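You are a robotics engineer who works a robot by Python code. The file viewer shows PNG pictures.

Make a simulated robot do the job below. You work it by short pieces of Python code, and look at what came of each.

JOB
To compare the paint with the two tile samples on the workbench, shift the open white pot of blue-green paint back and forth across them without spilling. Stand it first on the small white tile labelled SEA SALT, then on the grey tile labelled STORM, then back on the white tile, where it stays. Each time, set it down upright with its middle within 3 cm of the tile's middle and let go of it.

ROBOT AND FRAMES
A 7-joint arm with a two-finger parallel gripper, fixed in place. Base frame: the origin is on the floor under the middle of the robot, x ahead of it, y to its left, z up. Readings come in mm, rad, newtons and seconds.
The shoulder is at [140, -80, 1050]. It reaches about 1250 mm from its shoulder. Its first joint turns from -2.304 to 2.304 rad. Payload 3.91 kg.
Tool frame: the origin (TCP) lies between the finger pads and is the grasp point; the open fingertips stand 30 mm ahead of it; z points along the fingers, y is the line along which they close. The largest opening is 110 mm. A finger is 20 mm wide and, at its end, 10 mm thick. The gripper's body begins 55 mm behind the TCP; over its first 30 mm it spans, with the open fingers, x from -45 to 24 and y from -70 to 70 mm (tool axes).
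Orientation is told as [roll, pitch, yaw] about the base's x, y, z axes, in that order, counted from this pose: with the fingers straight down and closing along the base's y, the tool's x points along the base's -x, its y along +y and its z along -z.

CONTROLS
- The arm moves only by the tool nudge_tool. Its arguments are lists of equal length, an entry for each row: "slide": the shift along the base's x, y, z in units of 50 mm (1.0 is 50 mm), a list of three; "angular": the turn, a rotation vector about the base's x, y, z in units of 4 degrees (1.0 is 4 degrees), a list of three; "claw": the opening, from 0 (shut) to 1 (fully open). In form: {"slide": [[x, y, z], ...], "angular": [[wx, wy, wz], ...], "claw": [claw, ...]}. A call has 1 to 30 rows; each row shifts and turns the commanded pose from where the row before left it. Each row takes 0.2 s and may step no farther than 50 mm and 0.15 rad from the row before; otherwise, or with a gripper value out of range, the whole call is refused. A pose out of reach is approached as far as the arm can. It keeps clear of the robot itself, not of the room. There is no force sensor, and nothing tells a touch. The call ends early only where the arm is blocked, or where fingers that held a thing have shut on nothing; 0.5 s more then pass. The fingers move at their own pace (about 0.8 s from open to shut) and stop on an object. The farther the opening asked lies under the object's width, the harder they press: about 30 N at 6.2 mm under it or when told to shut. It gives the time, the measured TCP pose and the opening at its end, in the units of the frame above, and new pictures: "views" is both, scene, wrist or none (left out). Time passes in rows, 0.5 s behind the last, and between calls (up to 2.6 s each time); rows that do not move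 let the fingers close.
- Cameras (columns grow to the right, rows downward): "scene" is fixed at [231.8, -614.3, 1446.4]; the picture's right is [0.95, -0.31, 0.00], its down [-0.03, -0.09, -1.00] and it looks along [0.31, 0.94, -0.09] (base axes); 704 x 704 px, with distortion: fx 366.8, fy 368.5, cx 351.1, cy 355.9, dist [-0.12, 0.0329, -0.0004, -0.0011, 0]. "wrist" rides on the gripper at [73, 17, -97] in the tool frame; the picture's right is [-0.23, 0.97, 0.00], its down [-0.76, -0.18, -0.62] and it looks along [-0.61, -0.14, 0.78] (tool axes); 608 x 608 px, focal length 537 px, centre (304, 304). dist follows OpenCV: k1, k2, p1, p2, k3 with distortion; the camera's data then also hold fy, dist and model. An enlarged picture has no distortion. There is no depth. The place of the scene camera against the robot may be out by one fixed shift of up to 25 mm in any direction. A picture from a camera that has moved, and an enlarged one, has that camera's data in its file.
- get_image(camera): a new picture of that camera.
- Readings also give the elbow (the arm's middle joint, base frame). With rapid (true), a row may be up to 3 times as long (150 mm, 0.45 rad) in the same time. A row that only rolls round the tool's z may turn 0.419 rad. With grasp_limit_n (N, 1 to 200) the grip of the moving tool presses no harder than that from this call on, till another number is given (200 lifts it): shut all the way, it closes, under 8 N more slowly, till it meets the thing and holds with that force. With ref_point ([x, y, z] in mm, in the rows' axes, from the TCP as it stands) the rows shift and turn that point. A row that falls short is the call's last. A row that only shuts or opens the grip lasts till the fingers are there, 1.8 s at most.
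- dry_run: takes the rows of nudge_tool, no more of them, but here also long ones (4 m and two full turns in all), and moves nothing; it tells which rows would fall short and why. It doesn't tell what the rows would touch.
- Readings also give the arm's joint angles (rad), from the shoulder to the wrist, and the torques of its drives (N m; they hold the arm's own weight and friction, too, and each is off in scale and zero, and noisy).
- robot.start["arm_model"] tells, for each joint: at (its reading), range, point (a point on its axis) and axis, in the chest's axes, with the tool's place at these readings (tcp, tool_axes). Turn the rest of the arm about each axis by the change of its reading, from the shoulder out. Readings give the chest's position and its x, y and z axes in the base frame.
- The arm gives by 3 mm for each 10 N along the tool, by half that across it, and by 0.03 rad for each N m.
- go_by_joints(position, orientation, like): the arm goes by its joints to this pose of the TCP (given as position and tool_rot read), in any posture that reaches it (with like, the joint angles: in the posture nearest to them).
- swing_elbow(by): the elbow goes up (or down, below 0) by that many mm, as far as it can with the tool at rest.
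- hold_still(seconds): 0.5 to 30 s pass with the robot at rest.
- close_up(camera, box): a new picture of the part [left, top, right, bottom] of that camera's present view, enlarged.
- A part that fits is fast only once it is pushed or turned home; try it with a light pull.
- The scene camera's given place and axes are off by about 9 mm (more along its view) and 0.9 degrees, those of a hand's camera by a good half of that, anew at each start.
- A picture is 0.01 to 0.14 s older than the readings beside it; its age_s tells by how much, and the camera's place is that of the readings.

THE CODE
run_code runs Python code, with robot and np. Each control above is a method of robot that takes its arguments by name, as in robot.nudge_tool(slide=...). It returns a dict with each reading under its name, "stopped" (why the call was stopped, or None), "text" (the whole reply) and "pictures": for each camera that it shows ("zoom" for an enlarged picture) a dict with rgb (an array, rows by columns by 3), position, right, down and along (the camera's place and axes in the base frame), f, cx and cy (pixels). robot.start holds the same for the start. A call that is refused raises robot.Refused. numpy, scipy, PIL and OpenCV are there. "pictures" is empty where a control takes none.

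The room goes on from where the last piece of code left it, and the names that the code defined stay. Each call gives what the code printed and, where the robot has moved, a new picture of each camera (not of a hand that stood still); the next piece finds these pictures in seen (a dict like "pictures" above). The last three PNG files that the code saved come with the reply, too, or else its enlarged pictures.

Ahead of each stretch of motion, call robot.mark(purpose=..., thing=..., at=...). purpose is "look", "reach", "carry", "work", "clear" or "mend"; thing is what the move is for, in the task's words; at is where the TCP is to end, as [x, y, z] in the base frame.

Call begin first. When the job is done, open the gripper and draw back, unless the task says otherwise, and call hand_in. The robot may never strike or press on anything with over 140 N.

Request:
begin()

```text
The code runs in /workdir/runs/start0.
time: 0.0
position: [506.4, 170.2, 1192.1]
tool_rot: [0.001, 0.0, 0.0]
grip_width: 110.0
joint angles: [-0.576, -0.115, 0.023, 2.173, 0.003, 1.084, 0.597]
joint torques: [0.02, -14.18, -0.16, -15.47, -0.02, -0.03, -0.01]
elbow: [125.7, -90.7, 1593.6]
chest position: [139.8, 0.8, 1050.2]
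chest axes: [[1.0, 0.0004, 0.0], [-0.0004, 1.0, 0.0], [0.0, 0.0, 1.0]]
at 0 s; pictures: scene, wrist
```

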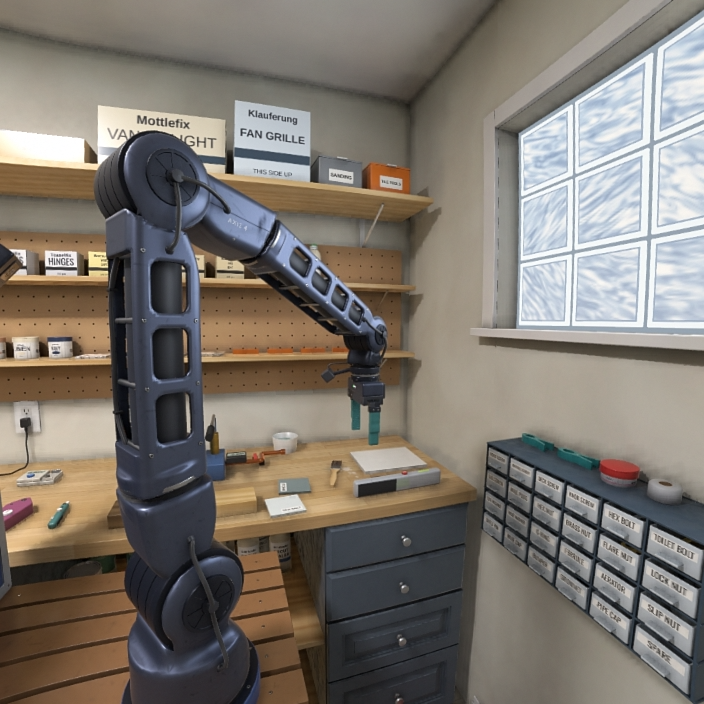

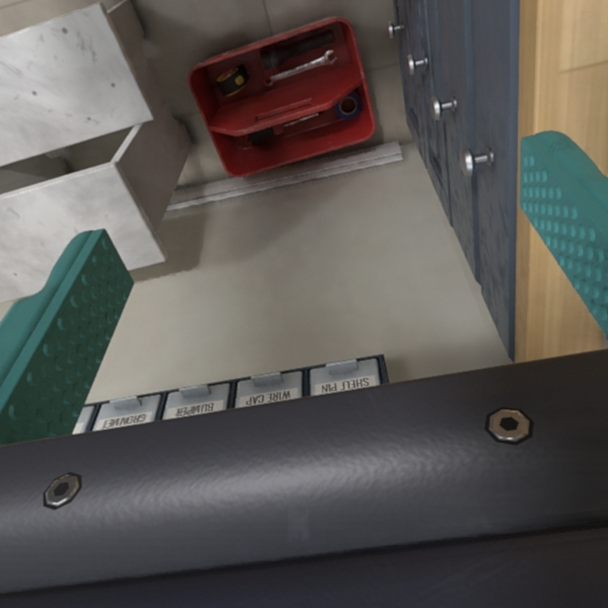

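```python
print({k:v for k,v in robot.start.items() if k not in('pictures',)})
for k,p in robot.start['pictures'].items():
    print(k,{a:b for a,b in p.items() if a!='rgb'})
z1=robot.close_up(camera='scene',box=[220,400,400,560])
z2=robot.close_up(camera='scene',box=[250,415,320,485])
z3=robot.close_up(camera='scene',box=[250,460,330,530])
print(z1['text'])
```

```text
{'stopped': None, 'text': 'time: 0.0\nposition: [506.4, 170.2, 1192.1]\ntool_rot: [0.001, 0.0, 0.0]\ngrip_width: 110.0\njoint angles: [-0.576, -0.115, 0.023, 2.173, 0.003, 1.084, 0.597]\njoint torques: [0.02, -14.18, -0.16, -15.47, -0.02, -0.03, -0.01]\nelbow: [125.7, -90.7, 1593.6]\nchest position: [139.8, 0.8, 1050.2]\nchest axes: [[1.0, 0.0004, 0.0], [-0.0004, 1.0, 0.0], [0.0, 0.0, 1.0]]', 'time': 0.0, 'position': [506.4, 170.2, 1192.1], 'tool_rot': [0.001, 0.0, 0.0], 'grip_width': 110.0, 'joint angles': [-0.576, -0.115, 0.023, 2.173, 0.003, 1.084, 0.597], 'joint torques': [0.02, -14.18, -0.16, -15.47, -0.02, -0.03, -0.01], 'elbow': [125.7, -90.7, 1593.6], 'chest position': [139.8, 0.8, 1050.2], 'chest axes': [[1.0, 0.0004, 0.0], [-0.0004, 1.0, 0.0], [0.0, 0.0, 1.0]], 'arm_model': {'at': [-0.57578, -0.11537, 0.02304, 2.17381, 0.00297, 1.08315, 0.5969], 'range': [[-2.25147, 2.25147], [-1.46608, 2.05949], [-2.56563, 2.56563], [0.03491, 2.56563], [-2.86234, 2.86234], [-2.00713, 2.00713], [-3.00197, 3.00197]], 'point': [[0.0, -80.0, -169.8], [0.0, -80.0, 0.2], [-15.7, -90.1, 161.4], [-15.7, -88.9, 542.5], [118.2, 2.3, 507.0], [366.1, 171.0, 348.0], [366.1, 171.0, 278.0]], 'axis': [[0.0, 0.0, -1.0], [-0.5445, 0.8387, 0.0], [-0.0966, -0.0627, 0.9934], [-0.5636, 0.826, -0.0027], [0.7305, 0.4969, -0.4685], [-0.5625, 0.8268, -0.0001], [0.0001, -0.0001, -1.0]], 'slides': [False, False, False, False, False, False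, False], 'tcp': [366.1, 171.0, 143.0], 'tool_axes': [[-1.0, -0.0005, -0.0001], [-0.0005, 1.0, -0.0001], [0.0001, -0.0001, -1.0]]}}
scene {'position': array([ 231.8, -614.3, 1446.4]), 'right': array([ 0.9493, -0.3145,  0.    ]), 'down': array([-0.0298, -0.09  , -0.9955]), 'along': array([ 0.3131,  0.945 , -0.0948]), 'f': 366.8, 'cx': 351.1, 'cy': 355.9, 'fy': 368.5, 'dist': array([-0.12  ,  0.0329, -0.0004, -0.0011,  0.    ]), 'model': 'radial', 'age_s': 0.031}
wrist {'position': array([ 433.6,  188. , 1290.5]), 'right': array([2.256e-01, 9.742e-01, 2.000e-04]), 'down': array([ 0.7618, -0.1765,  0.6232]), 'along': array([ 0.6071, -0.1405, -0.7821]), 'f': 537.1, 'cx': 304.0, 'cy': 304.0, 'age_s': 0.042}
3.73 times; it has an f, cx and cy of its own
at 0 s; pictures: 002_zoom.png, 003_zoom.png, 004_zoom.png
```

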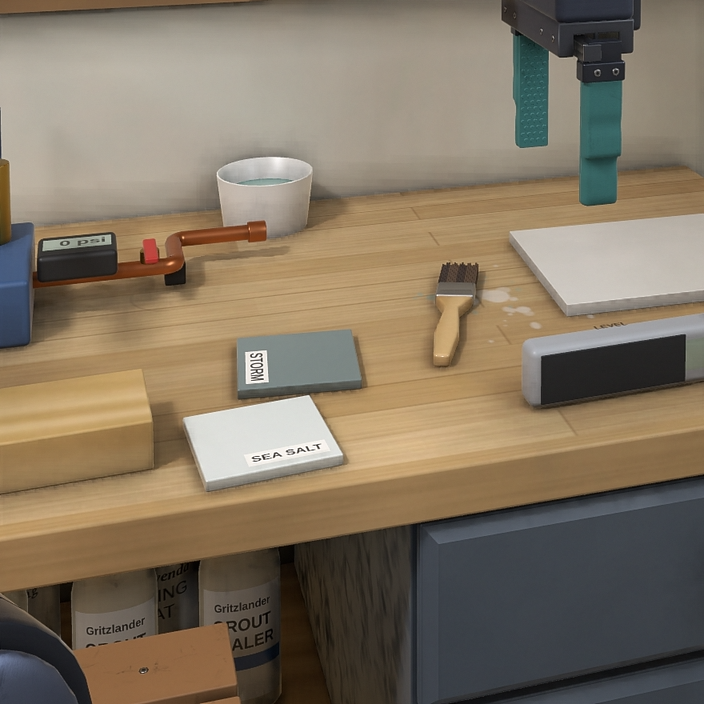

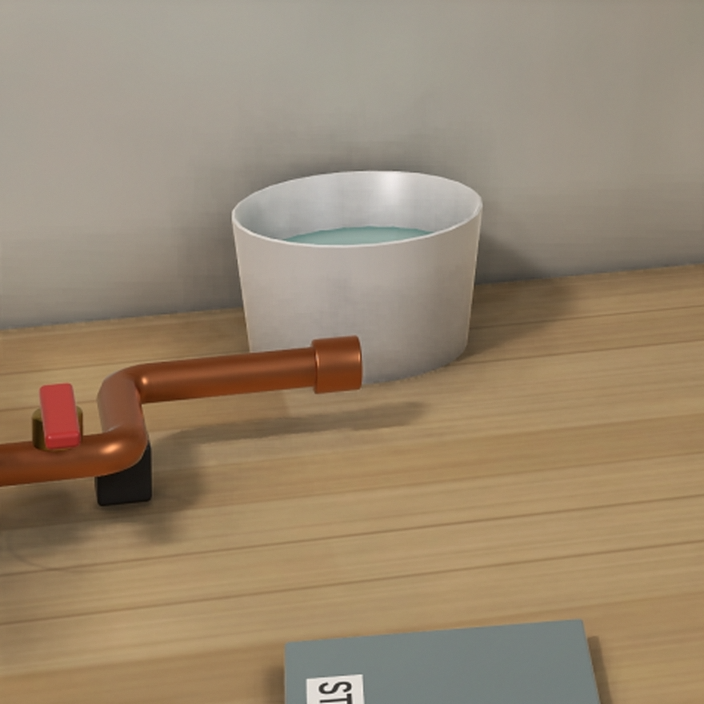

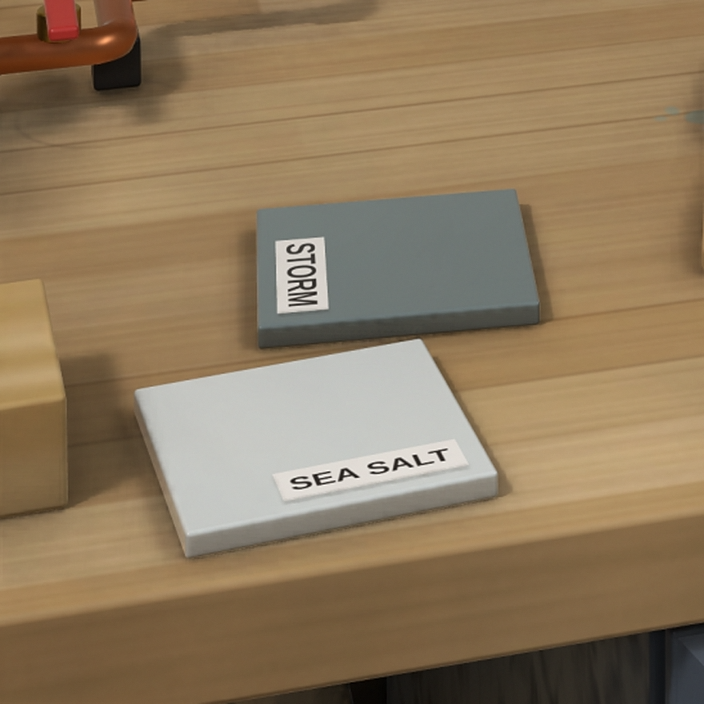

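```python
import cv2
from PIL import Image
def ray(p,u,v):
    if 'dist' in p and p.get('dist') is not None:
        K=np.array([[p['f'],0,p['cx']],[0,p.get('fy',p['f']),p['cy']],[0,0,1]])
        x,y=cv2.undistortPoints(np.array([[[u,v]]],float),K,np.array(p['dist'])).ravel()
    else:
        x=(u-p['cx'])/p['f'];y=(v-p['cy'])/p.get('fy',p['f'])
    d=np.array(p['along'])+x*np.array(p['right'])+y*np.array(p['down'])
    return np.array(p['position'],float),d/np.linalg.norm(d)
def onz(p,u,v,z):
    o,d=ray(p,u,v);return o+d*(z-o[2])/d[2]
def proj(p,X):
    X=np.array(X,float)-p['position']
    x,y,z=X@p['right'],X@p['down'],X@p['along']
    x/=z;y/=z
    if 'dist' in p and p.get('dist') is not None:
        k1,k2,p1,p2,k3=p['dist'];r2=x*x+y*y;s=1+k1*r2+k2*r2*r2+k3*r2**3
        x,y=x*s+2*p1*x*y+p2*(r2+2*x*x),y*s+p1*(r2+2*y*y)+2*p2*x*y
    return np.array([p['cx']+p['f']*x,p['cy']+p.get('fy',p['f'])*y])
def tri(rs):
    A=np.zeros((3,3));b=np.zeros(3)
    for o,d in rs:
        M=np.eye(3)-np.outer(d,d);A+=M;b+=M@o
    X=np.linalg.solve(A,b)
    return X,[round(float(np.linalg.norm(np.cross(X-o,d))),1) for o,d in rs]
S=robot.start['pictures']['scene'];W=robot.start['pictures']['wrist']
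for a,b in [((406,541),(468,162)),((405,589),(437,108)),((403,641),(411,65))]:
    print(tri([ray(S,*a),ray(W,*b)]))
for z in (z1,z2,z3): print({a:b for a,b in z['pictures']['zoom'].items() if a!='rgb'})
z4=robot.close_up(camera='scene',box=[370,450,500,580])
z5=robot.close_up(camera='wrist',box=[400,0,608,400])
z6=robot.close_up(camera='scene',box=[310,350,420,460])
```

```text
(array([697.47959612, 295.19744257, 787.85726145]), [10.8, 10.8])
(array([700.48937356, 296.15871114, 619.95081832]), [10.7, 10.7])
(array([699.71711591, 293.87731575, 426.12516749]), [10.5, 10.5])
{'position': array([ 231.8, -614.3, 1446.4]), 'right': array([ 0.9493, -0.3145,  0.    ]), 'down': array([-0.0298, -0.09  , -0.9955]), 'along': array([ 0.3131,  0.945 , -0.0948]), 'f': 1367.7, 'cx': 513.5, 'cy': -128.9, 'age_s': 0.031}
{'position': array([ 231.8, -614.3, 1446.4]), 'right': array([ 0.9493, -0.3145,  0.    ]), 'down': array([-0.0298, -0.09  , -0.9955]), 'along': array([ 0.3131,  0.945 , -0.0948]), 'f': 3562.9, 'cx': 1005.4, 'cy': -573.9, 'age_s': 0.031}
{'position': array([ 231.8, -614.3, 1446.4]), 'right': array([ 0.9493, -0.3145,  0.    ]), 'down': array([-0.0298, -0.09  , -0.9955]), 'along': array([ 0.3131,  0.945 , -0.0948]), 'f': 3099.0, 'cx': 883.3, 'cy': -848.9, 'age_s': 0.031}
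at 0 s; pictures: 005_zoom.png, 006_zoom.png, 007_zoom.png
```

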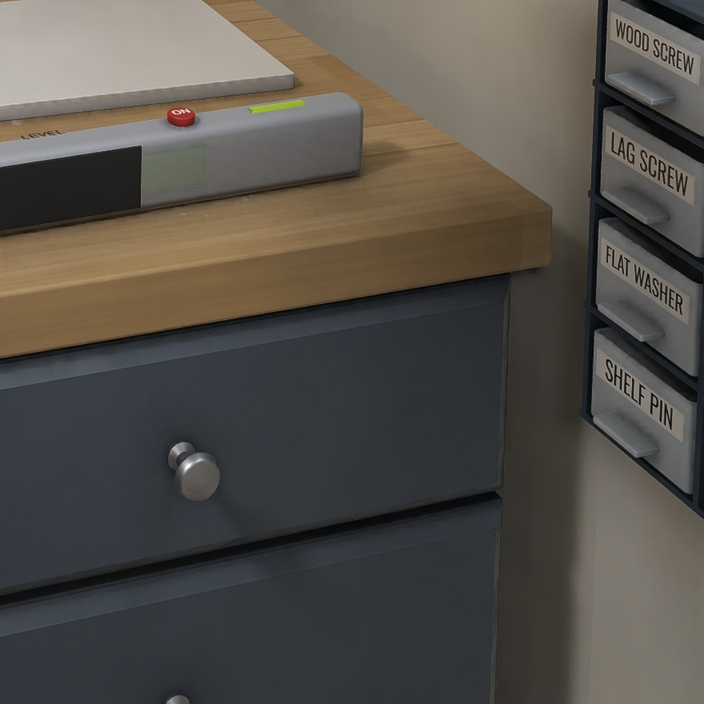

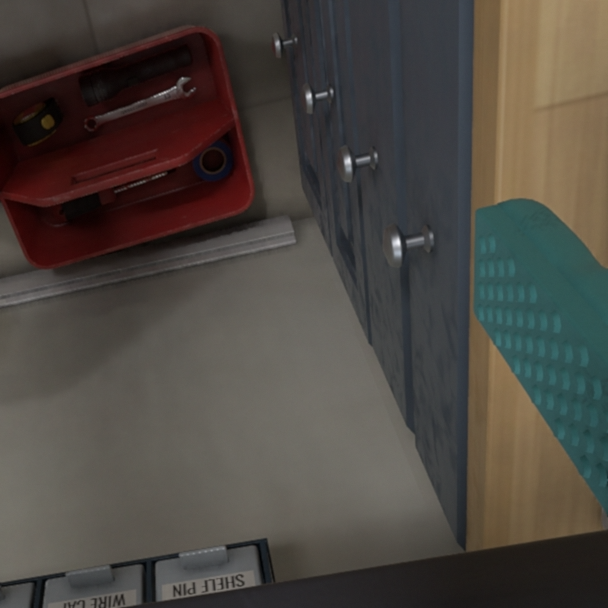

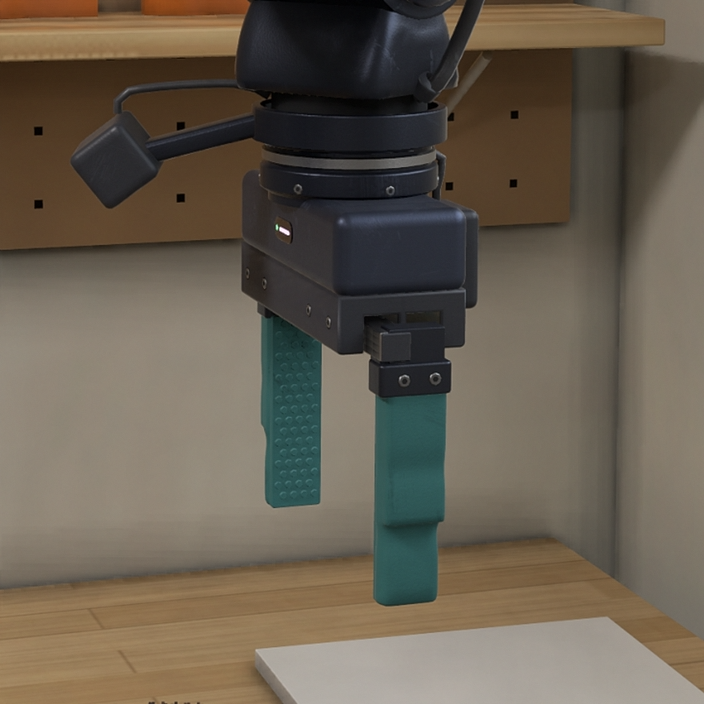

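```python
Z1,Z2,Z3,Z4,Z5,Z6=[z['pictures']['zoom'] for z in (z1,z2,z3,z4,z5,z6)]
P0=np.array([506.4,170.2,1192.1])
print('near tip outer',proj(Z6,P0+[0,-65,-30]),'seen (405,604)')
print('far tip inner',proj(Z6,P0+[0,55,-30]),'seen (296,506)')
# bench front top edge : plane from wrist
o,d1=ray(W,538,0);o,d2=ray(W,526,340)
o,d1=ray(Z5,500,20);o,d2=ray(Z5,482,520)
n=np.cross(d1,d2)
for uv in [(552,205),(0,298)]:
    os_,d=ray(Z4,*uv);t=((o-os_)@n)/(d@n);print(os_+t*d)
for z in (880,900,920):
    print(z)
    w=[onz(Z3,*uv,z+10) for uv in [(135,391),(421,339),(498,473),(187,535)]]
    g=[onz(Z3,*uv,z+10) for uv in [(257,209),(516,189),(540,304),(259,330)]]
    for q in (w,g):
        print(np.round(q).tolist(),np.round(np.mean(q,0)),[round(np.linalg.norm(q[i]-q[i-1])) for i in range(4)])
    print('pot front bottom',onz(Z2,365,383,z),'wall',onz(Z2,0,330,z),onz(Z2,700,265,z))
```

```text
near tip outer [362.65318975 652.67223725] seen (405,604)
far tip inner [253.54468832 548.19799386] seen (296,506)
[974.56685368 317.18144984 905.59601779]
[592.40673343 317.06938122 907.60516524]
880
[[313.0, 497.0, 890.0], [419.0, 504.0, 890.0], [427.0, 399.0, 890.0], [321.0, 392.0, 890.0]] [370. 448. 890.] [105, 106, 106, 106]
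[[374.0, 637.0, 890.0], [479.0, 623.0, 890.0], [467.0, 518.0, 890.0], [362.0, 530.0, 890.0]] [421. 577. 890.] [108, 106, 106, 106]
pot front bottom [442.09867695 914.2169985  880.        ] wall [ 293.20975618 1034.10032483  880.        ] [ 618.43202367 1021.55380921  880.        ]
900
[[310.0, 457.0, 910.0], [412.0, 464.0, 910.0], [420.0, 362.0, 910.0], [318.0, 356.0, 910.0]] [365. 410. 910.] [102, 102, 102, 102]
[[369.0, 592.0, 910.0], [471.0, 578.0, 910.0], [459.0, 477.0, 910.0], [357.0, 489.0, 910.0]] [414. 534. 910.] [104, 103, 102, 103]
pot front bottom [434.67287621 860.24394064 900.        ] wall [291.04133259 975.89409867 900.        ] [604.77976295 963.79060974 900.        ]
920
[[307.0, 417.0, 930.0], [405.0, 424.0, 930.0], [413.0, 326.0, 930.0], [315.0, 320.0, 930.0]] [360. 372. 930.] [98, 98, 98, 99]
[[364.0, 547.0, 930.0], [462.0, 534.0, 930.0], [450.0, 436.0, 930.0], [352.0, 448.0, 930.0]] [407. 491. 930.] [100, 99, 98, 99]
pot front bottom [427.24707547 806.27088278 920.        ] wall [288.87290899 917.68787251 920.        ] [591.12750223 906.02741026 920.        ]
at 0 s; pictures: none, as the robot has not moved
```

```python
from scipy.spatial.transform import Rotation as Ro, Slerp
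R0=np.diag([-1.,1,-1])
def Rw(yaw,tilt): # world turn from the home pose
    return Ro.from_euler('x',tilt,degrees=True)*Ro.from_euler('z',yaw,degrees=True)
def camat(P,R):
    M=R.as_matrix()
    return dict(position=np.array(P)+M@(W['position']-P0),right=M@W['right'],down=M@W['down'],along=M@W['along'],f=537.1,cx=304,cy=304)
def rows(Ps,Rs):
    sl=[((Ps[i+1]-Ps[i])/50).tolist() for i in range(len(Ps)-1)]
    an=[(np.degrees((Rs[i+1]*Rs[i].inv()).as_rotvec())/4).tolist() for i in range(len(Ps)-1)]
    return sl,an
for P,R in [([480,350,1170],Rw(90,0)),([470,340,1180],Rw(80,0)),([470,320,1180],Rw(90,5)),([455,600,1130],Rw(90,10)),([455,840,1050],Rw(90,15))]:
    c=camat(P,R);print(P,[np.round(proj(c,X)).tolist() for X in ([380,390,905],[430,510,905],[455,870,960])])
Ps=[P0,np.array([470,330,1180.]),np.array([455,840,1050.]),np.array([455,880,940.]),np.array([455,850,1040.]),np.array([380,400,1040.]),np.array([380,400,950.])]
Rs=[Rw(0,0),Rw(90,0)]+[Rw(90,15)]*5
sl,an=rows(Ps,Rs)
print(robot.dry_run(slide=sl,angular=an,claw=[1]*len(sl))['text'])
z7=robot.close_up(camera='scene',box=[190,260,430,500])
```

```text
[480, 350, 1170] [[470.0, 60.0], [411.0, 234.0], [430.0, 535.0]]
[470, 340, 1180] [[462.0, 46.0], [433.0, 223.0], [502.0, 518.0]]
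[470, 320, 1180] [[450.0, 66.0], [395.0, 226.0], [414.0, 494.0]]
[455, 600, 1130] [[386.0, -1272.0], [290.0, -310.0], [369.0, 358.0]]
[455, 840, 1050] [[423.0, 1656.0], [877.0, 3447.0], [305.0, 151.0]]
every row is in reach
at 0 s; pictures: scene, wrist, 009_zoom.png
```

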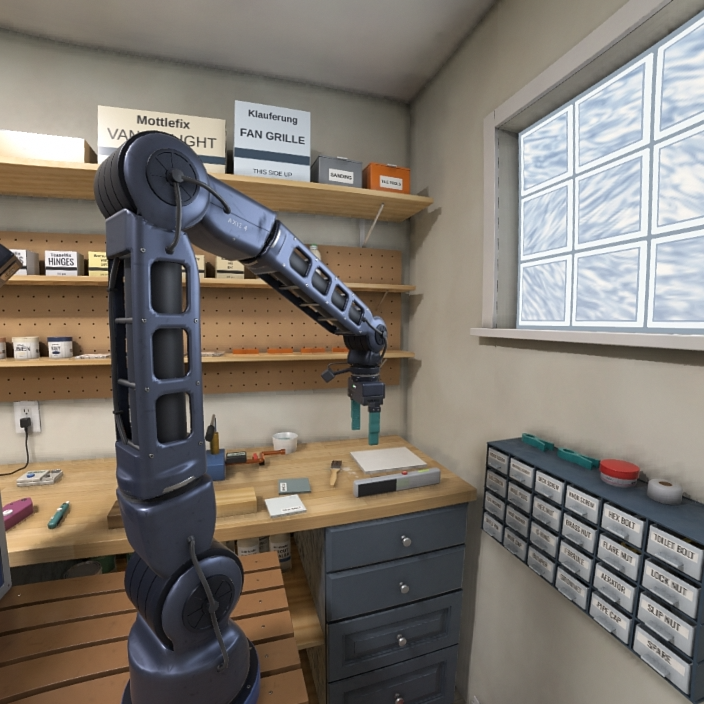

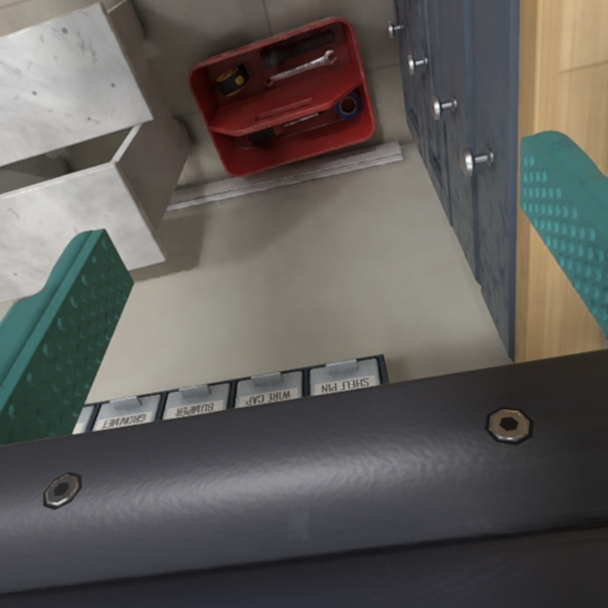

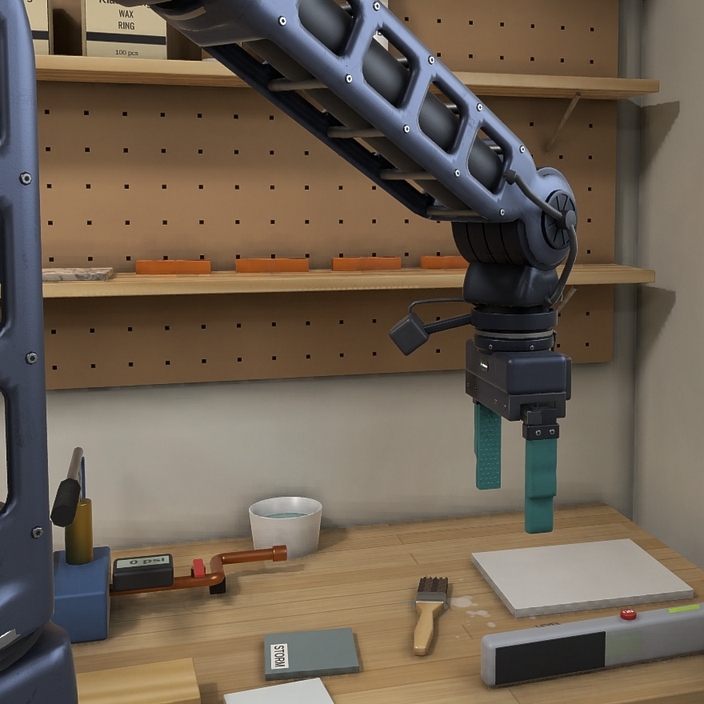

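```python
Z7=z7['pictures']['zoom']
from scipy.optimize import least_squares
def corr(p,x):
    M=Ro.from_rotvec(np.radians(x[3:6])).as_matrix()
    q=dict(p);q['position']=p['position']+x[:3]
    for k in('right','down','along'):q[k]=M@p[k]
    return q
def res(x):
    c=corr(Z6,x)
    r=list((proj(c,P0+[0,-65,-30])-[405,604])/3)+list((proj(c,P0+[0,55,-30])-[296,506])/3)
    o1,d1=ray(corr(Z4,x),197,476);o2,d2=ray(Z5,394,246);n=np.cross(d1,d2);r.append((o1-o2)@n/np.linalg.norm(n)/5)
    return r+list(x[:3]/10)+list(x[3:]/0.55)
xs=least_squares(res,np.zeros(6)).x;print(xs.round(2),np.round(res(xs),1))
def ony(p,u,v,y):
    o,d=ray(p,u,v);return o+d*(y-o[1])/d[1]
o,d1=ray(Z5,500,20);o,d2=ray(Z5,482,520);n=np.cross(d1,d2)
for uv in [(552,205),(0,298)]:
    os_,d=ray(corr(Z4,xs),*uv);t=((o-os_)@n)/(d@n);print('edge',os_+t*d)
for z in (880,890,900):
    print(z,'pot front',onz(corr(Z2,xs),365,383,z).round(),'wall',onz(corr(Z2,xs),0,330,z).round(),onz(corr(Z2,xs),700,265,z).round(),'pipe foot',onz(corr(Z2,xs),125,503,z).round())
    print(np.mean([onz(corr(Z3,xs),*uv,z+10) for uv in [(135,391),(421,339),(498,473),(187,535)]],0),np.mean([onz(corr(Z3,xs),*uv,z+10) for uv in [(257,209),(516,189),(540,304),(259,330)]],0))
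c=corr(Z7,xs)
print('pegboard corner',ony(c,612,360,930))
for y in (760,800,840):print('shelf',ony(c,655,283,y).round(),ony(c,285,293,y).round(),'pump',ony(c,75,450,y).round(),ony(c,62,500,y-200).round())
```

```text
[-9.45 -2.92 -9.82 -0.29  0.17  0.5 ] [ 0.3  0.3 -0.5 -0.2  0.2 -0.9 -0.3 -1.  -0.5  0.3  0.9]
edge [960.2498509  324.11138062 885.13807348]
edge [576.94239773 324.31921516 886.20496532]
880 pot front [411. 862. 880.] wall [266. 976. 880.] [581. 964. 880.] pipe foot [305. 763. 880.]
[346.07167796 413.7947851  890.        ] [393.94917999 538.13971325 890.        ]
890 pot front [408. 835. 890.] wall [265. 947. 890.] [574. 936. 890.] pipe foot [304. 738. 890.]
[343.80818639 394.93191104 900.        ] [390.80974889 517.00189516 900.        ]
900 pot front [405. 809. 900.] wall [265. 919. 900.] [568. 907. 900.] pipe foot [302. 713. 900.]
[341.54469482 376.06903698 910.        ] [387.67031779 495.86407708 910.        ]
pegboard corner [ 958.91677927  930.         1130.47246433]
shelf [ 946.  760. 1276.] [ 402.  760. 1281.] pump [ 135.  760. 1091.] [ 132.  560. 1087.]
shelf [ 968.  800. 1271.] [ 407.  800. 1276.] pump [ 132.  800. 1081.] [ 129.  600. 1075.]
shelf [ 989.  840. 1267.] [ 412.  840. 1272.] pump [ 130.  840. 1071.] [ 126.  640. 1063.]
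at 0 s; pictures: none, as the robot has not moved
```

```python
cmdP=P0.copy();cmdR=Rw(0,0)
def bez(pts,s):
    pts=[np.array(p,float) for p in pts]
    while len(pts)>1: pts=[(1-s)*a+s*b for a,b in zip(pts[:-1],pts[1:])]
    return pts[0]
def send(Ps,Rs,claw,**kw):
    global cmdP,cmdR
    sl,an=rows([cmdP]+list(Ps),[cmdR]+list(Rs))
    if np.isscalar(claw):claw=[claw]*len(sl)
    r=robot.nudge_tool(slide=sl,angular=an,claw=[float(c) for c in claw],**kw)
    cmdP=np.array(Ps[-1],float);cmdR=Rs[-1]
    print(r['text'],'\nstopped:',r['stopped'],'cmd',cmdP.round(1))
    return r
def go(ctrl,R,n,claw,**kw):
    t=np.arange(1,n+1)/n;s=3*t*t-2*t**3
    sp=Slerp([0,1],Ro.concatenate([cmdR,R]))
    return send([bez([cmdP]+ctrl,a) for a in s],[sp(min(a,1)) for a in s],claw,**kw)
c=camat([435,330,1150],Rw(90,3));print([np.round(proj(c,X)).tolist() for X in ([345,400,900],[392,520,900])])
robot.mark(purpose='reach',thing='open white pot of blue-green paint',at=[420,880,935])
r1=go([[435,330,1150]],Rw(90,3),17,1)
```

```text
[[460.0, 96.0], [405.0, 257.0]]
time: 3.8
position: [435.3, 331.3, 1150.1]
tool_rot: [0.004, -0.05, 1.57]
grip_width: 110.0
joint angles: [-0.768, 0.019, 0.168, 2.128, 0.035, 0.955, -0.651]
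joint torques: [0.49, -19.6, 0.65, -14.36, 0.0, -0.21, -0.06]
elbow: [174.6, -38.6, 1590.3]
joints allow a turn about the tool's z of: [3.665, -2.269]
chest position: [139.8, 0.9, 1050.2]
chest axes: [[1.0, 0.0004, 0.0], [-0.0004, 1.0, 0.0], [0.0, 0.0, 1.0]] 
stopped: None cmd [ 435.  330. 1150.]
at 4 s; pictures: scene, wrist
```

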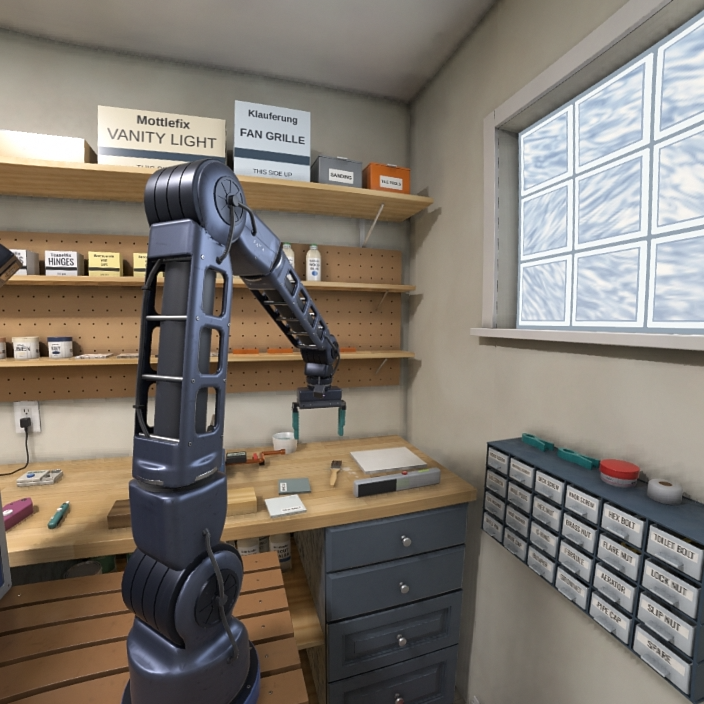

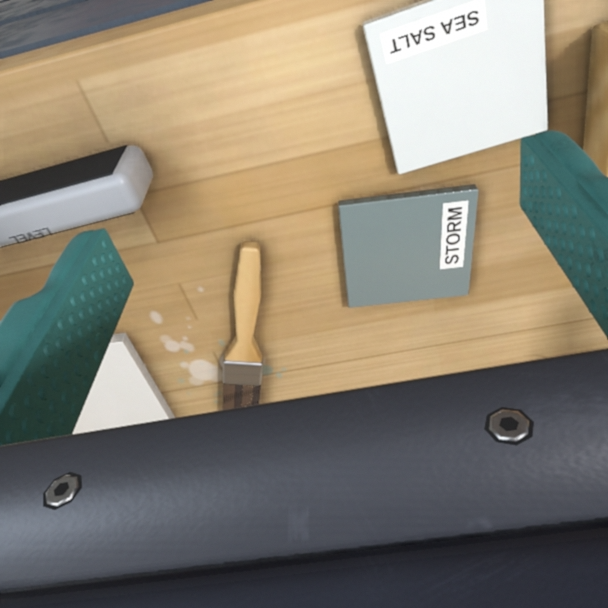

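```python
W1=seen['wrist']
A1=robot.close_up(camera='wrist',box=[340,0,608,220])['pictures']['zoom']
A2=robot.close_up(camera='wrist',box=[320,160,500,340])['pictures']['zoom']
A3=robot.close_up(camera='scene',box=[270,360,370,460])['pictures']['zoom']
```

```text
at 4 s; pictures: 013_zoom.png, 014_zoom.png, 015_zoom.png
```

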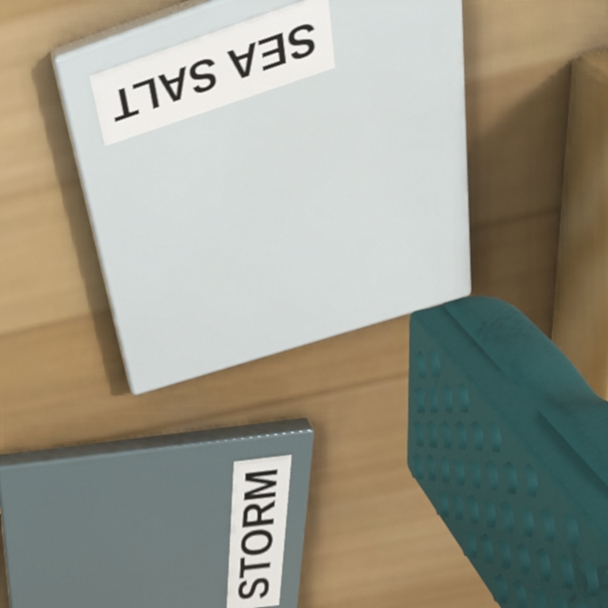

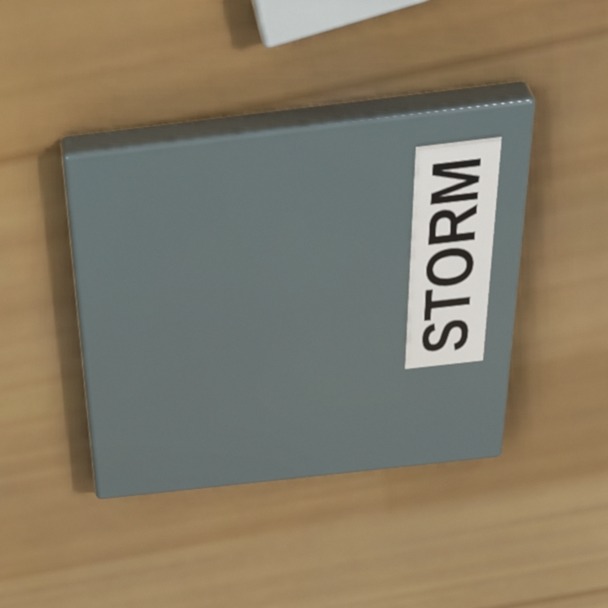

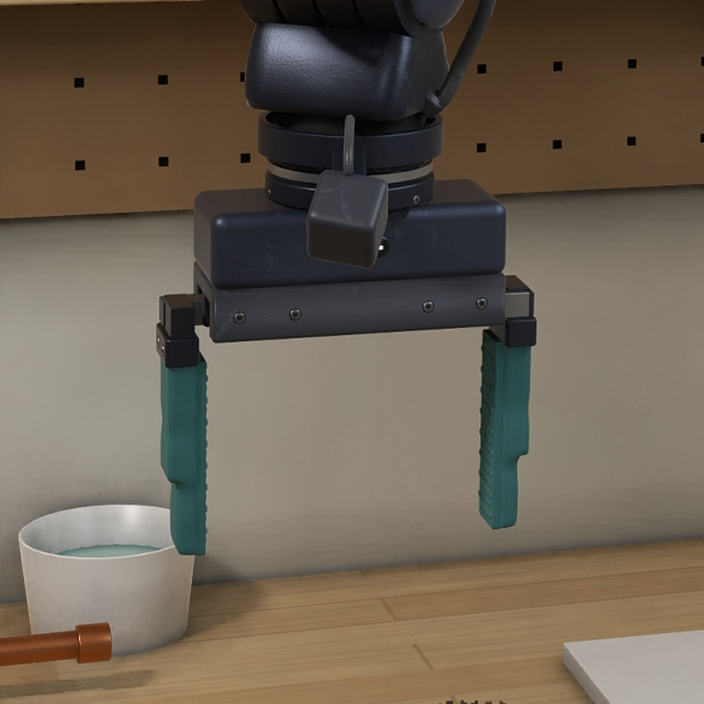

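```python
def wcorr(p,x):
    B=np.c_[p['right'],p['down'],p['along']]
    return corr(p,np.r_[B@x[:3],B@x[3:6]])
def toolM(r): return Ro.from_euler('xyz',r['tool_rot']).as_matrix()@R0
def tp(r,v): return np.array(r['position'])+toolM(r)@np.array(v,float)
obs=[] # (name,kind,pic,uv,sigma_rad)
def add(n,k,p,uv,s=0.0008): obs.append((n,k,p,np.array(uv,float),s))
for n,uv in zip(['wBL','wBR','wFR','wFL','gBL','gBR','gFR','gFL'],[(135,391),(421,339),(498,473),(187,535),(257,209),(516,189),(540,304),(259,330)]): add(n,'s',Z3,uv)
add('gFLb','s',Z3,(260,348));add('gFLb','w',A2,(526,83),0.0015)
for n,uv in [('wFR',(53,57)),('wBR',(133,394)),('wBL',(471,294))]: add(n,'w',A1,uv,0.0015)
for n,uv in [('gFR',(63,155)),('gFL',(535,99)),('gBL',(501,456)),('gBR',(97,499))]: add(n,'w',A2,uv,0.0015)
add('knob','s',Z4,(197,476),0.002);add('knob','w',Z5,(392,246),0.003)
add('board','s',Z6,(255,650));add('board','w',W1,(121,340),0.004)
known=[(Z6,tp(robot.start,[0,-65,30]),(405,604)),(Z6,tp(robot.start,[0,55,30]),(296,506)),
 (A3,tp(r1,[10,60,30]),(189,555)),(A3,tp(r1,[10,-60,30]),(504,528))]
def BA(extra=None):
    global xs,xw,PT
    names=sorted({o[0] for o in obs})
    X0=[]
    for n in names:
        os_=[o for o in obs if o[0]==n]
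        rs=[ray(corr(o[2],xs) if o[1]=='s' else o[2],*o[3]) for o in os_]
        X0.append(tri(rs)[0] if len(rs)>1 else rs[0][0]+rs[0][1]*(900-rs[0][0][2])/rs[0][1][2])
    def f(x):
        a,b=x[:6],x[6:12];X=dict(zip(names,x[12:].reshape(-1,3)));r=[]
        for n,k,p,uv,s in obs:
            c=corr(p,a) if k=='s' else wcorr(p,b)
            r+=list((proj(c,X[n])-uv)/p['f']/s)
        for p,Xk,uv in known: r+=list((proj(corr(p,a),Xk)-uv)/p['f']/0.0015)
        T=['wBL','wBR','wFR','wFL','gBL','gBR','gFR','gFL'];zm=np.mean([X[t][2] for t in T])
        r+=[(X[t][2]-zm)/0.3 for t in T]
        if extra:r+=list(extra(a,b,X))
        return np.r_[r,a[:3]/12,a[3:]/0.55,b[:3]/3,b[3:]/0.3]
    s=least_squares(f,np.r_[xs,np.zeros(6),np.ravel(X0)])
    xs,xw=s.x[:6],s.x[6:12];PT=dict(zip(names,s.x[12:].reshape(-1,3)))
    sd=np.sqrt(np.diag(np.linalg.inv(s.jac.T@s.jac)))
    print('cost',s.cost,xs.round(2),xw.round(2))
    for i,n in enumerate(names):print(n,PT[n].round(1),sd[12+3*i:15+3*i].round(1))
BA()
zb=PT['gFLb'][2]
c=corr(Z2,xs)
def circ(pts):
    pts=np.array(pts);A=np.c_[2*pts[:,:2],np.ones(len(pts))];s=np.linalg.lstsq(A,(pts[:,:2]**2).sum(1),rcond=None)[0]
    r=np.sqrt(s[2]+s[0]**2+s[1]**2);return s[:2].round(1),round(r,1),np.std(np.linalg.norm(pts[:,:2]-s[:2],axis=1)).round(2)
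print('bottom front',onz(c,365,383,zb),onz(c,467,345,zb),'wall',onz(c,0,330,zb),onz(c,700,265,zb))
for h in (55,60,65,70): print(h,circ([onz(c,*uv,zb+h) for uv in [(232,215),(482,202),(360,171),(350,246)]]))
```

```text
cost 15.65617739279636 [ -5.45   4.45 -16.01  -0.05   0.08   0.58] [ 1.69 -2.    2.31  0.02  0.08  0.2 ]
board [ 559.   436.4 1025.4] [2.4 4.4 2.6]
gBL [346.9 561.  908. ] [1.9 4.6 3. ]
gBR [444.7 550.3 908. ] [2.1 4.6 3. ]
gFL [336.8 463.8 907.9] [1.8 3.7 3. ]
gFLb [336.9 464.1 900.7] [1.8 3.8 3.4]
gFR [434.5 453.2 907.9] [1.9 3.7 3. ]
knob [691.9 299.5 773.3] [3.4 3.6 5.7]
wBL [292.  430.6 907.9] [1.9 3.4 3. ]
wBR [389.8 438.5 908. ] [1.7 3.5 3. ]
wFL [299.7 333.5 907.9] [1.9 3.4 3. ]
wFR [398.5 341.4 907.9] [1.6 2.8 3. ]
bottom front [407.27259992 816.65537367 900.70253358] [454.13950827 847.8306996  900.70253358] wall [267.34018535 927.26814288 900.70253358] [570.44625991 917.46428489 900.70253358]
55 (array([413.2, 876.2]), np.float64(51.6), np.float64(0.54))
60 (array([411.2, 860.6]), np.float64(51.1), np.float64(0.54))
65 (array([409.3, 844.9]), np.float64(50.5), np.float64(0.53))
70 (array([407.3, 829.2]), np.float64(50.0), np.float64(0.52))
at 4 s; pictures: none, as the robot has not moved
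```

```python
obs[:]=[o for o in obs if o[0]!='board']
BA()
zb=PT['gFLb'][2];c=corr(Z2,xs)
print('bottom front',onz(c,365,383,zb),'pipe foot',onz(c,125,503,zb))
for h in (55,60): print(h,circ([onz(c,*uv,zb+h) for uv in [(232,215),(482,202),(360,171),(350,246)]]))
robot.mark(purpose='reach',thing='open white pot of blue-green paint',at=[411,865,946])
r2=go([[412,735,1030]],Rw(90,25),15,1)
```

```text
cost 4.954883715599745 [ -4.54   5.99 -19.56   0.06  -0.12   0.66] [ 0.1   0.9  -1.02 -0.02  0.01  0.11]
gBL [348.  565.3 907. ] [2.  4.7 3.1]
gBR [446.9 554.9 907. ] [2.2 4.7 3.1]
gFL [337.8 466.6 907. ] [1.8 3.8 3. ]
gFLb [337.9 467.  899.7] [1.8 3.9 3.4]
gFR [436.6 456.2 907. ] [1.9 3.7 3. ]
knob [691.3 297.  777.6] [3.3 3.6 5.7]
wBL [292.6 432.8 907. ] [1.9 3.5 3. ]
wBR [391.4 441.1 907. ] [1.8 3.6 3. ]
wFL [301.  335.2 907. ] [1.9 3.4 3. ]
wFR [400.2 342.6 907. ] [1.7 2.9 3. ]
bottom front [408.31885707 821.88345511 899.67102058] pipe foot [305.92566393 723.21864493 899.67102058]
55 (array([414.1, 882.2]), np.float64(51.9), np.float64(0.34))
60 (array([412.1, 866.4]), np.float64(51.4), np.float64(0.33))
time: 7.3
position: [414.0, 735.5, 1029.9]
tool_rot: [0.0, -0.433, 1.571]
grip_width: 110.0
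joint angles: [-1.059, 0.618, 0.222, 1.578, 0.035, 0.548, -0.382]
joint torques: [0.05, -46.04, 3.32, -15.13, 0.0, -0.44, -0.11]
elbow: [300.7, 229.3, 1463.2]
joints allow a turn about the tool's z of: [4.014, -3.316]
chest position: [139.8, 0.9, 1050.2]
chest axes: [[1.0, 0.0004, 0.0], [-0.0004, 1.0, 0.0], [0.0, 0.0, 1.0]] 
stopped: None cmd [ 412.  735. 1030.]
at 7 s; pictures: scene, wrist
```

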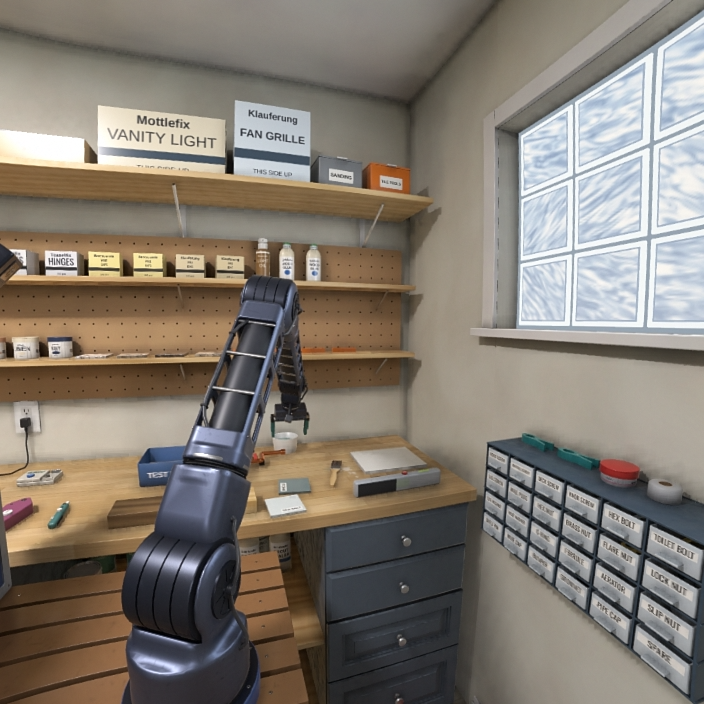

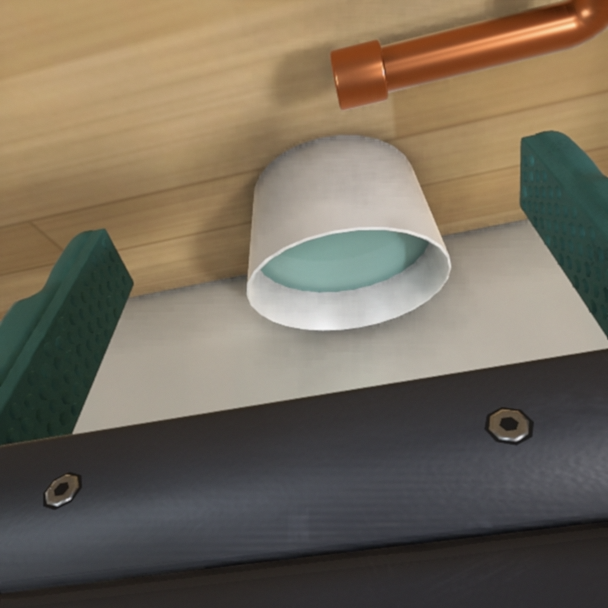

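```python
W2=seen['wrist']
B1=robot.close_up(camera='wrist',box=[230,110,470,350])['pictures']['zoom']
B2=robot.close_up(camera='wrist',box=[310,0,450,140])['pictures']['zoom']
B3=robot.close_up(camera='scene',box=[225,340,355,470])['pictures']['zoom']
```

```text
at 7 s; pictures: 018_zoom.png, 019_zoom.png, 020_zoom.png
```

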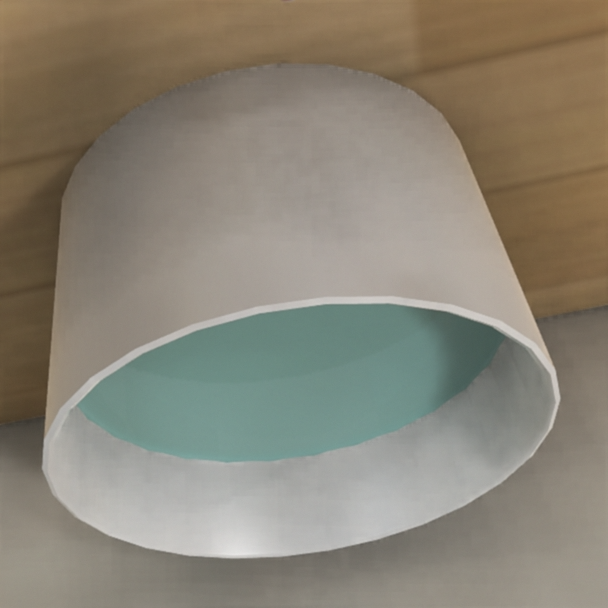

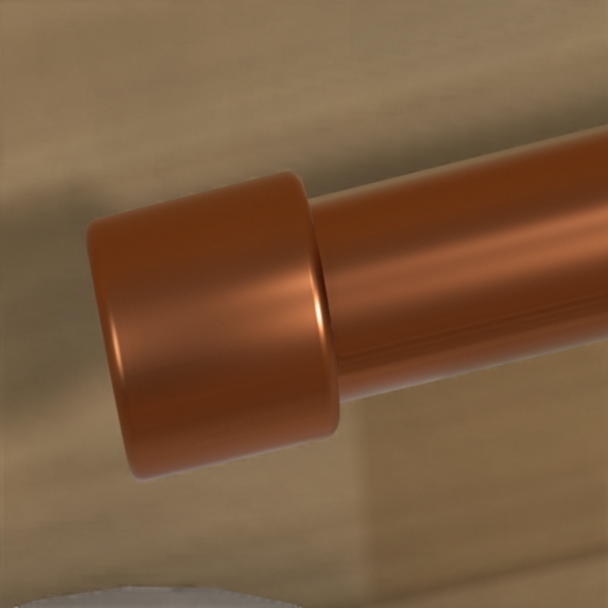

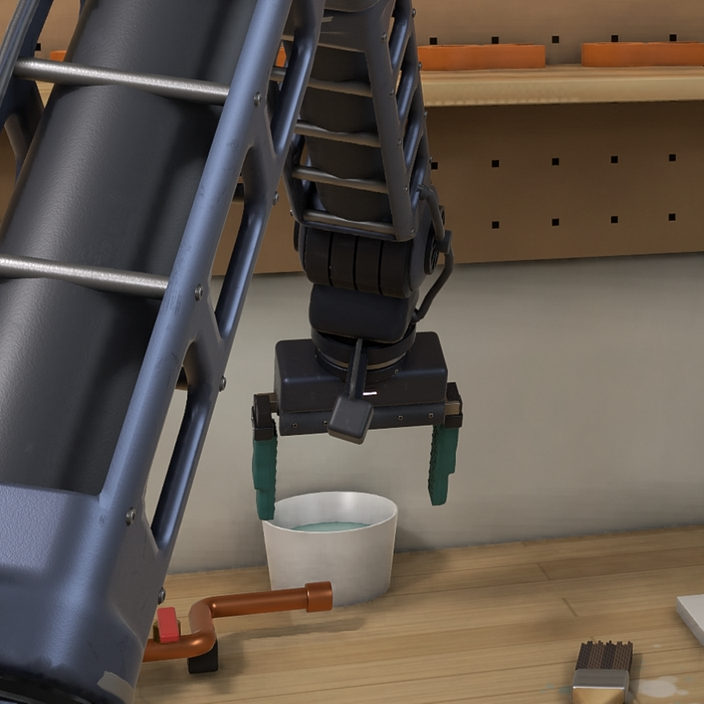

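```python
add('cap','s',Z2,(338,364));add('cap','w',B2,(215,325),0.0015)
known+= [(B3,tp(r2,[10,60,30]),(266,520)),(B3,tp(r2,[10,-60,30]),(439,505))]
rimW=[(42,465),(50,425),(88,381),(135,349),(192,324),(255,306),(327,297),(393,296),(455,305),(503,321),(540,347),(560,398),(553,428),(528,459),(490,491),(440,517),(380,539),(310,553),(240,558),(170,553),(115,539),(75,517),(52,492)]
botW=[(76,165),(100,135),(137,107),(180,85),(230,70),(280,63),(330,65),(375,74),(415,91),(443,117)]
rimS=[(232,215),(482,202),(360,171),(350,247)]
def extra(a,b,X):
    r=[]
    C=X['rim'];Rr=X['rad'][0];Rb=X['rad'][1];zb=X['gFLb'][2]
    cw=wcorr(B1,b);cs=corr(Z2,a)
    r+=[(np.linalg.norm((onz(cw,*uv,C[2])-C)[:2])-Rr)/0.5 for uv in rimW]
    r+=[(np.linalg.norm((onz(cs,*uv,C[2])-C)[:2])-Rr)/s for uv,s in zip(rimS,(.5,.5,1.5,1.5))]
    r+=[(np.linalg.norm((onz(cw,*uv,zb)-C)[:2])-Rb)/0.6 for uv in botW]
    r+=[(np.linalg.norm((onz(cs,*uv,zb)-C)[:2])-Rb)/2 for uv in [(365,383),(440,367)]]
    return r
def BA2(ex):
    global xs,xw,PT
    names=sorted({o[0] for o in obs})+['rim','rad']
    PT.setdefault('rim',np.array([412,866,960.]));PT.setdefault('rad',np.array([51,46,0.]));PT.setdefault('cap',np.array([390,760,925.]))
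    def f(x):
        a,b=x[:6],x[6:12];X=dict(zip(names,x[12:].reshape(-1,3)));r=[X['rad'][2]]
        for n,k,p,uv,s in obs:
            c=corr(p,a) if k=='s' else wcorr(p,b)
            r+=list((proj(c,X[n])-uv)/p['f']/s)
        for p,Xk,uv in known: r+=list((proj(corr(p,a),Xk)-uv)/p['f']/0.0015)
        T=['wBL','wBR','wFR','wFL','gBL','gBR','gFR','gFL'];zm=np.mean([X[t][2] for t in T])
        r+=[(X[t][2]-zm)/0.3 for t in T]+list(ex(a,b,X))
        return np.r_[r,a[:3]/12,a[3:]/0.55,b[:3]/3,b[3:]/0.3]
    s=least_squares(f,np.r_[xs,xw,np.ravel([PT[n] for n in names])])
    xs,xw=s.x[:6],s.x[6:12];PT=dict(zip(names,s.x[12:].reshape(-1,3)))
    sd=np.sqrt(np.diag(np.linalg.inv(s.jac.T@s.jac)))
    print('cost',s.cost,xs.round(2),xw.round(2))
    for i,n in enumerate(names):print(n,PT[n].round(1),sd[12+3*i:15+3*i].round(1))
BA2(extra)
cw=wcorr(B1,xw)
for z in (930,935,940,945):print(z,circ([onz(cw,*uv,z) for uv in [(80,408),(120,439),(185,458),(260,461),(340,447),(420,417),(480,372),(503,336)]]))
c=wcorr(W2,xw)
print('wall',onz(c,140,296,900),onz(c,520,222,900))
for v in ([10,55,30],[-10,55,30],[10,-55,30],[-10,-55,30]):print(v,proj(c,tp(r2,v)).round(),proj(W2,tp(r2,v)).round())
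c=corr(Z3,xs);print('block',onz(c,67,507,900))
c=corr(Z1,xs);b=onz(c,154,468,900);t=ony(c,152,420,b[1]);print(b,t,onz(c,142,369,t[2]))
```

```text
cost 11.281207974773931 [ -1.21   6.9  -23.93   0.25  -0.23   0.85] [-1.99  2.28 -1.79  0.24  0.23  0.18]
cap [389.6 767.1 930.8] [1.2 3.2 2.2]
gBL [348.2 563.  909. ] [1.3 2.7 1.8]
gBR [446.7 552.5 909. ] [1.3 2.7 1.8]
gFL [338.2 464.8 908.9] [1.3 2.3 1.8]
gFLb [338.2 465.6 901.1] [1.3 2.2 1.8]
gFR [436.7 454.4 909. ] [1.2 2.3 1.8]
knob [689.5 297.3 780.1] [2.7 2.8 4.7]
wBL [293.1 431.1 909. ] [1.4 2.2 1.9]
wBR [391.7 439.4 909. ] [1.2 2.2 1.8]
wFL [301.8 332.8 909. ] [1.5 2.5 1.9]
wFR [400.7 341.2 909. ] [1.2 2.  1.8]
rim [411.2 868.6 960.9] [1.1 3.5 1.5]
rad [51.8 44.6 -0. ] [0.4 0.8 1. ]
930 (array([412.2, 881.2]), np.float64(48.8), np.float64(0.24))
935 (array([411.7, 873.4]), np.float64(47.3), np.float64(0.23))
940 (array([411.2, 865.5]), np.float64(45.8), np.float64(0.22))
945 (array([410.8, 857.6]), np.float64(44.3), np.float64(0.22))
wall [562.15639158 937.26828491 900.        ] [299.61062044 937.67438014 900.        ]
[10, 55, 30] [507. 142.] [505. 146.]
[-10, 55, 30] [507. 211.] [505. 216.]
[10, -55, 30] [102. 229.] [ 95. 233.]
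[-10, -55, 30] [132. 285.] [126. 290.]
block [267.84945076 377.77041005 900.        ]
[268.48384019 379.76168391 900.        ] [267.81907252 379.76168391 936.49767829] [264.36283957 466.5221727  936.49767829]
at 7 s; pictures: none, as the robot has not moved
```

```python
robot.mark(purpose='reach',thing='open white pot of blue-green paint',at=[412,870,948])
r3=go([[411,790,1008],[411,826,978]],Rw(90,25),7,1)
W3=robot.get_image(camera='wrist')['pictures']['wrist']
C1=robot.close_up(camera='wrist',box=[60,170,260,370])['pictures']['zoom']
C2=robot.close_up(camera='wrist',box=[400,110,600,310])['pictures']['zoom']
C3=robot.close_up(camera='scene',box=[245,390,325,470])['pictures']['zoom']
```

```text
time: 9.1
position: [411.3, 826.2, 979.5]
tool_rot: [-0.002, -0.433, 1.571]
grip_width: 110.0
joint angles: [-1.14, 0.808, 0.188, 1.335, -0.002, 0.593, -0.326]
joint torques: [-0.14, -52.74, 3.39, -15.28, 0.03, -0.59, -0.05]
elbow: [308.7, 307.2, 1392.5]
joints allow a turn about the tool's z of: [4.014, -3.316]
chest position: [139.8, 0.9, 1050.2]
chest axes: [[1.0, 0.0004, 0.0], [-0.0004, 1.0, 0.0], [0.0, 0.0, 1.0]] 
stopped: None cmd [411. 826. 978.]
at 9 s; pictures: scene, wrist, 023_zoom.png, 024_zoom.png, 025_zoom.png
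```

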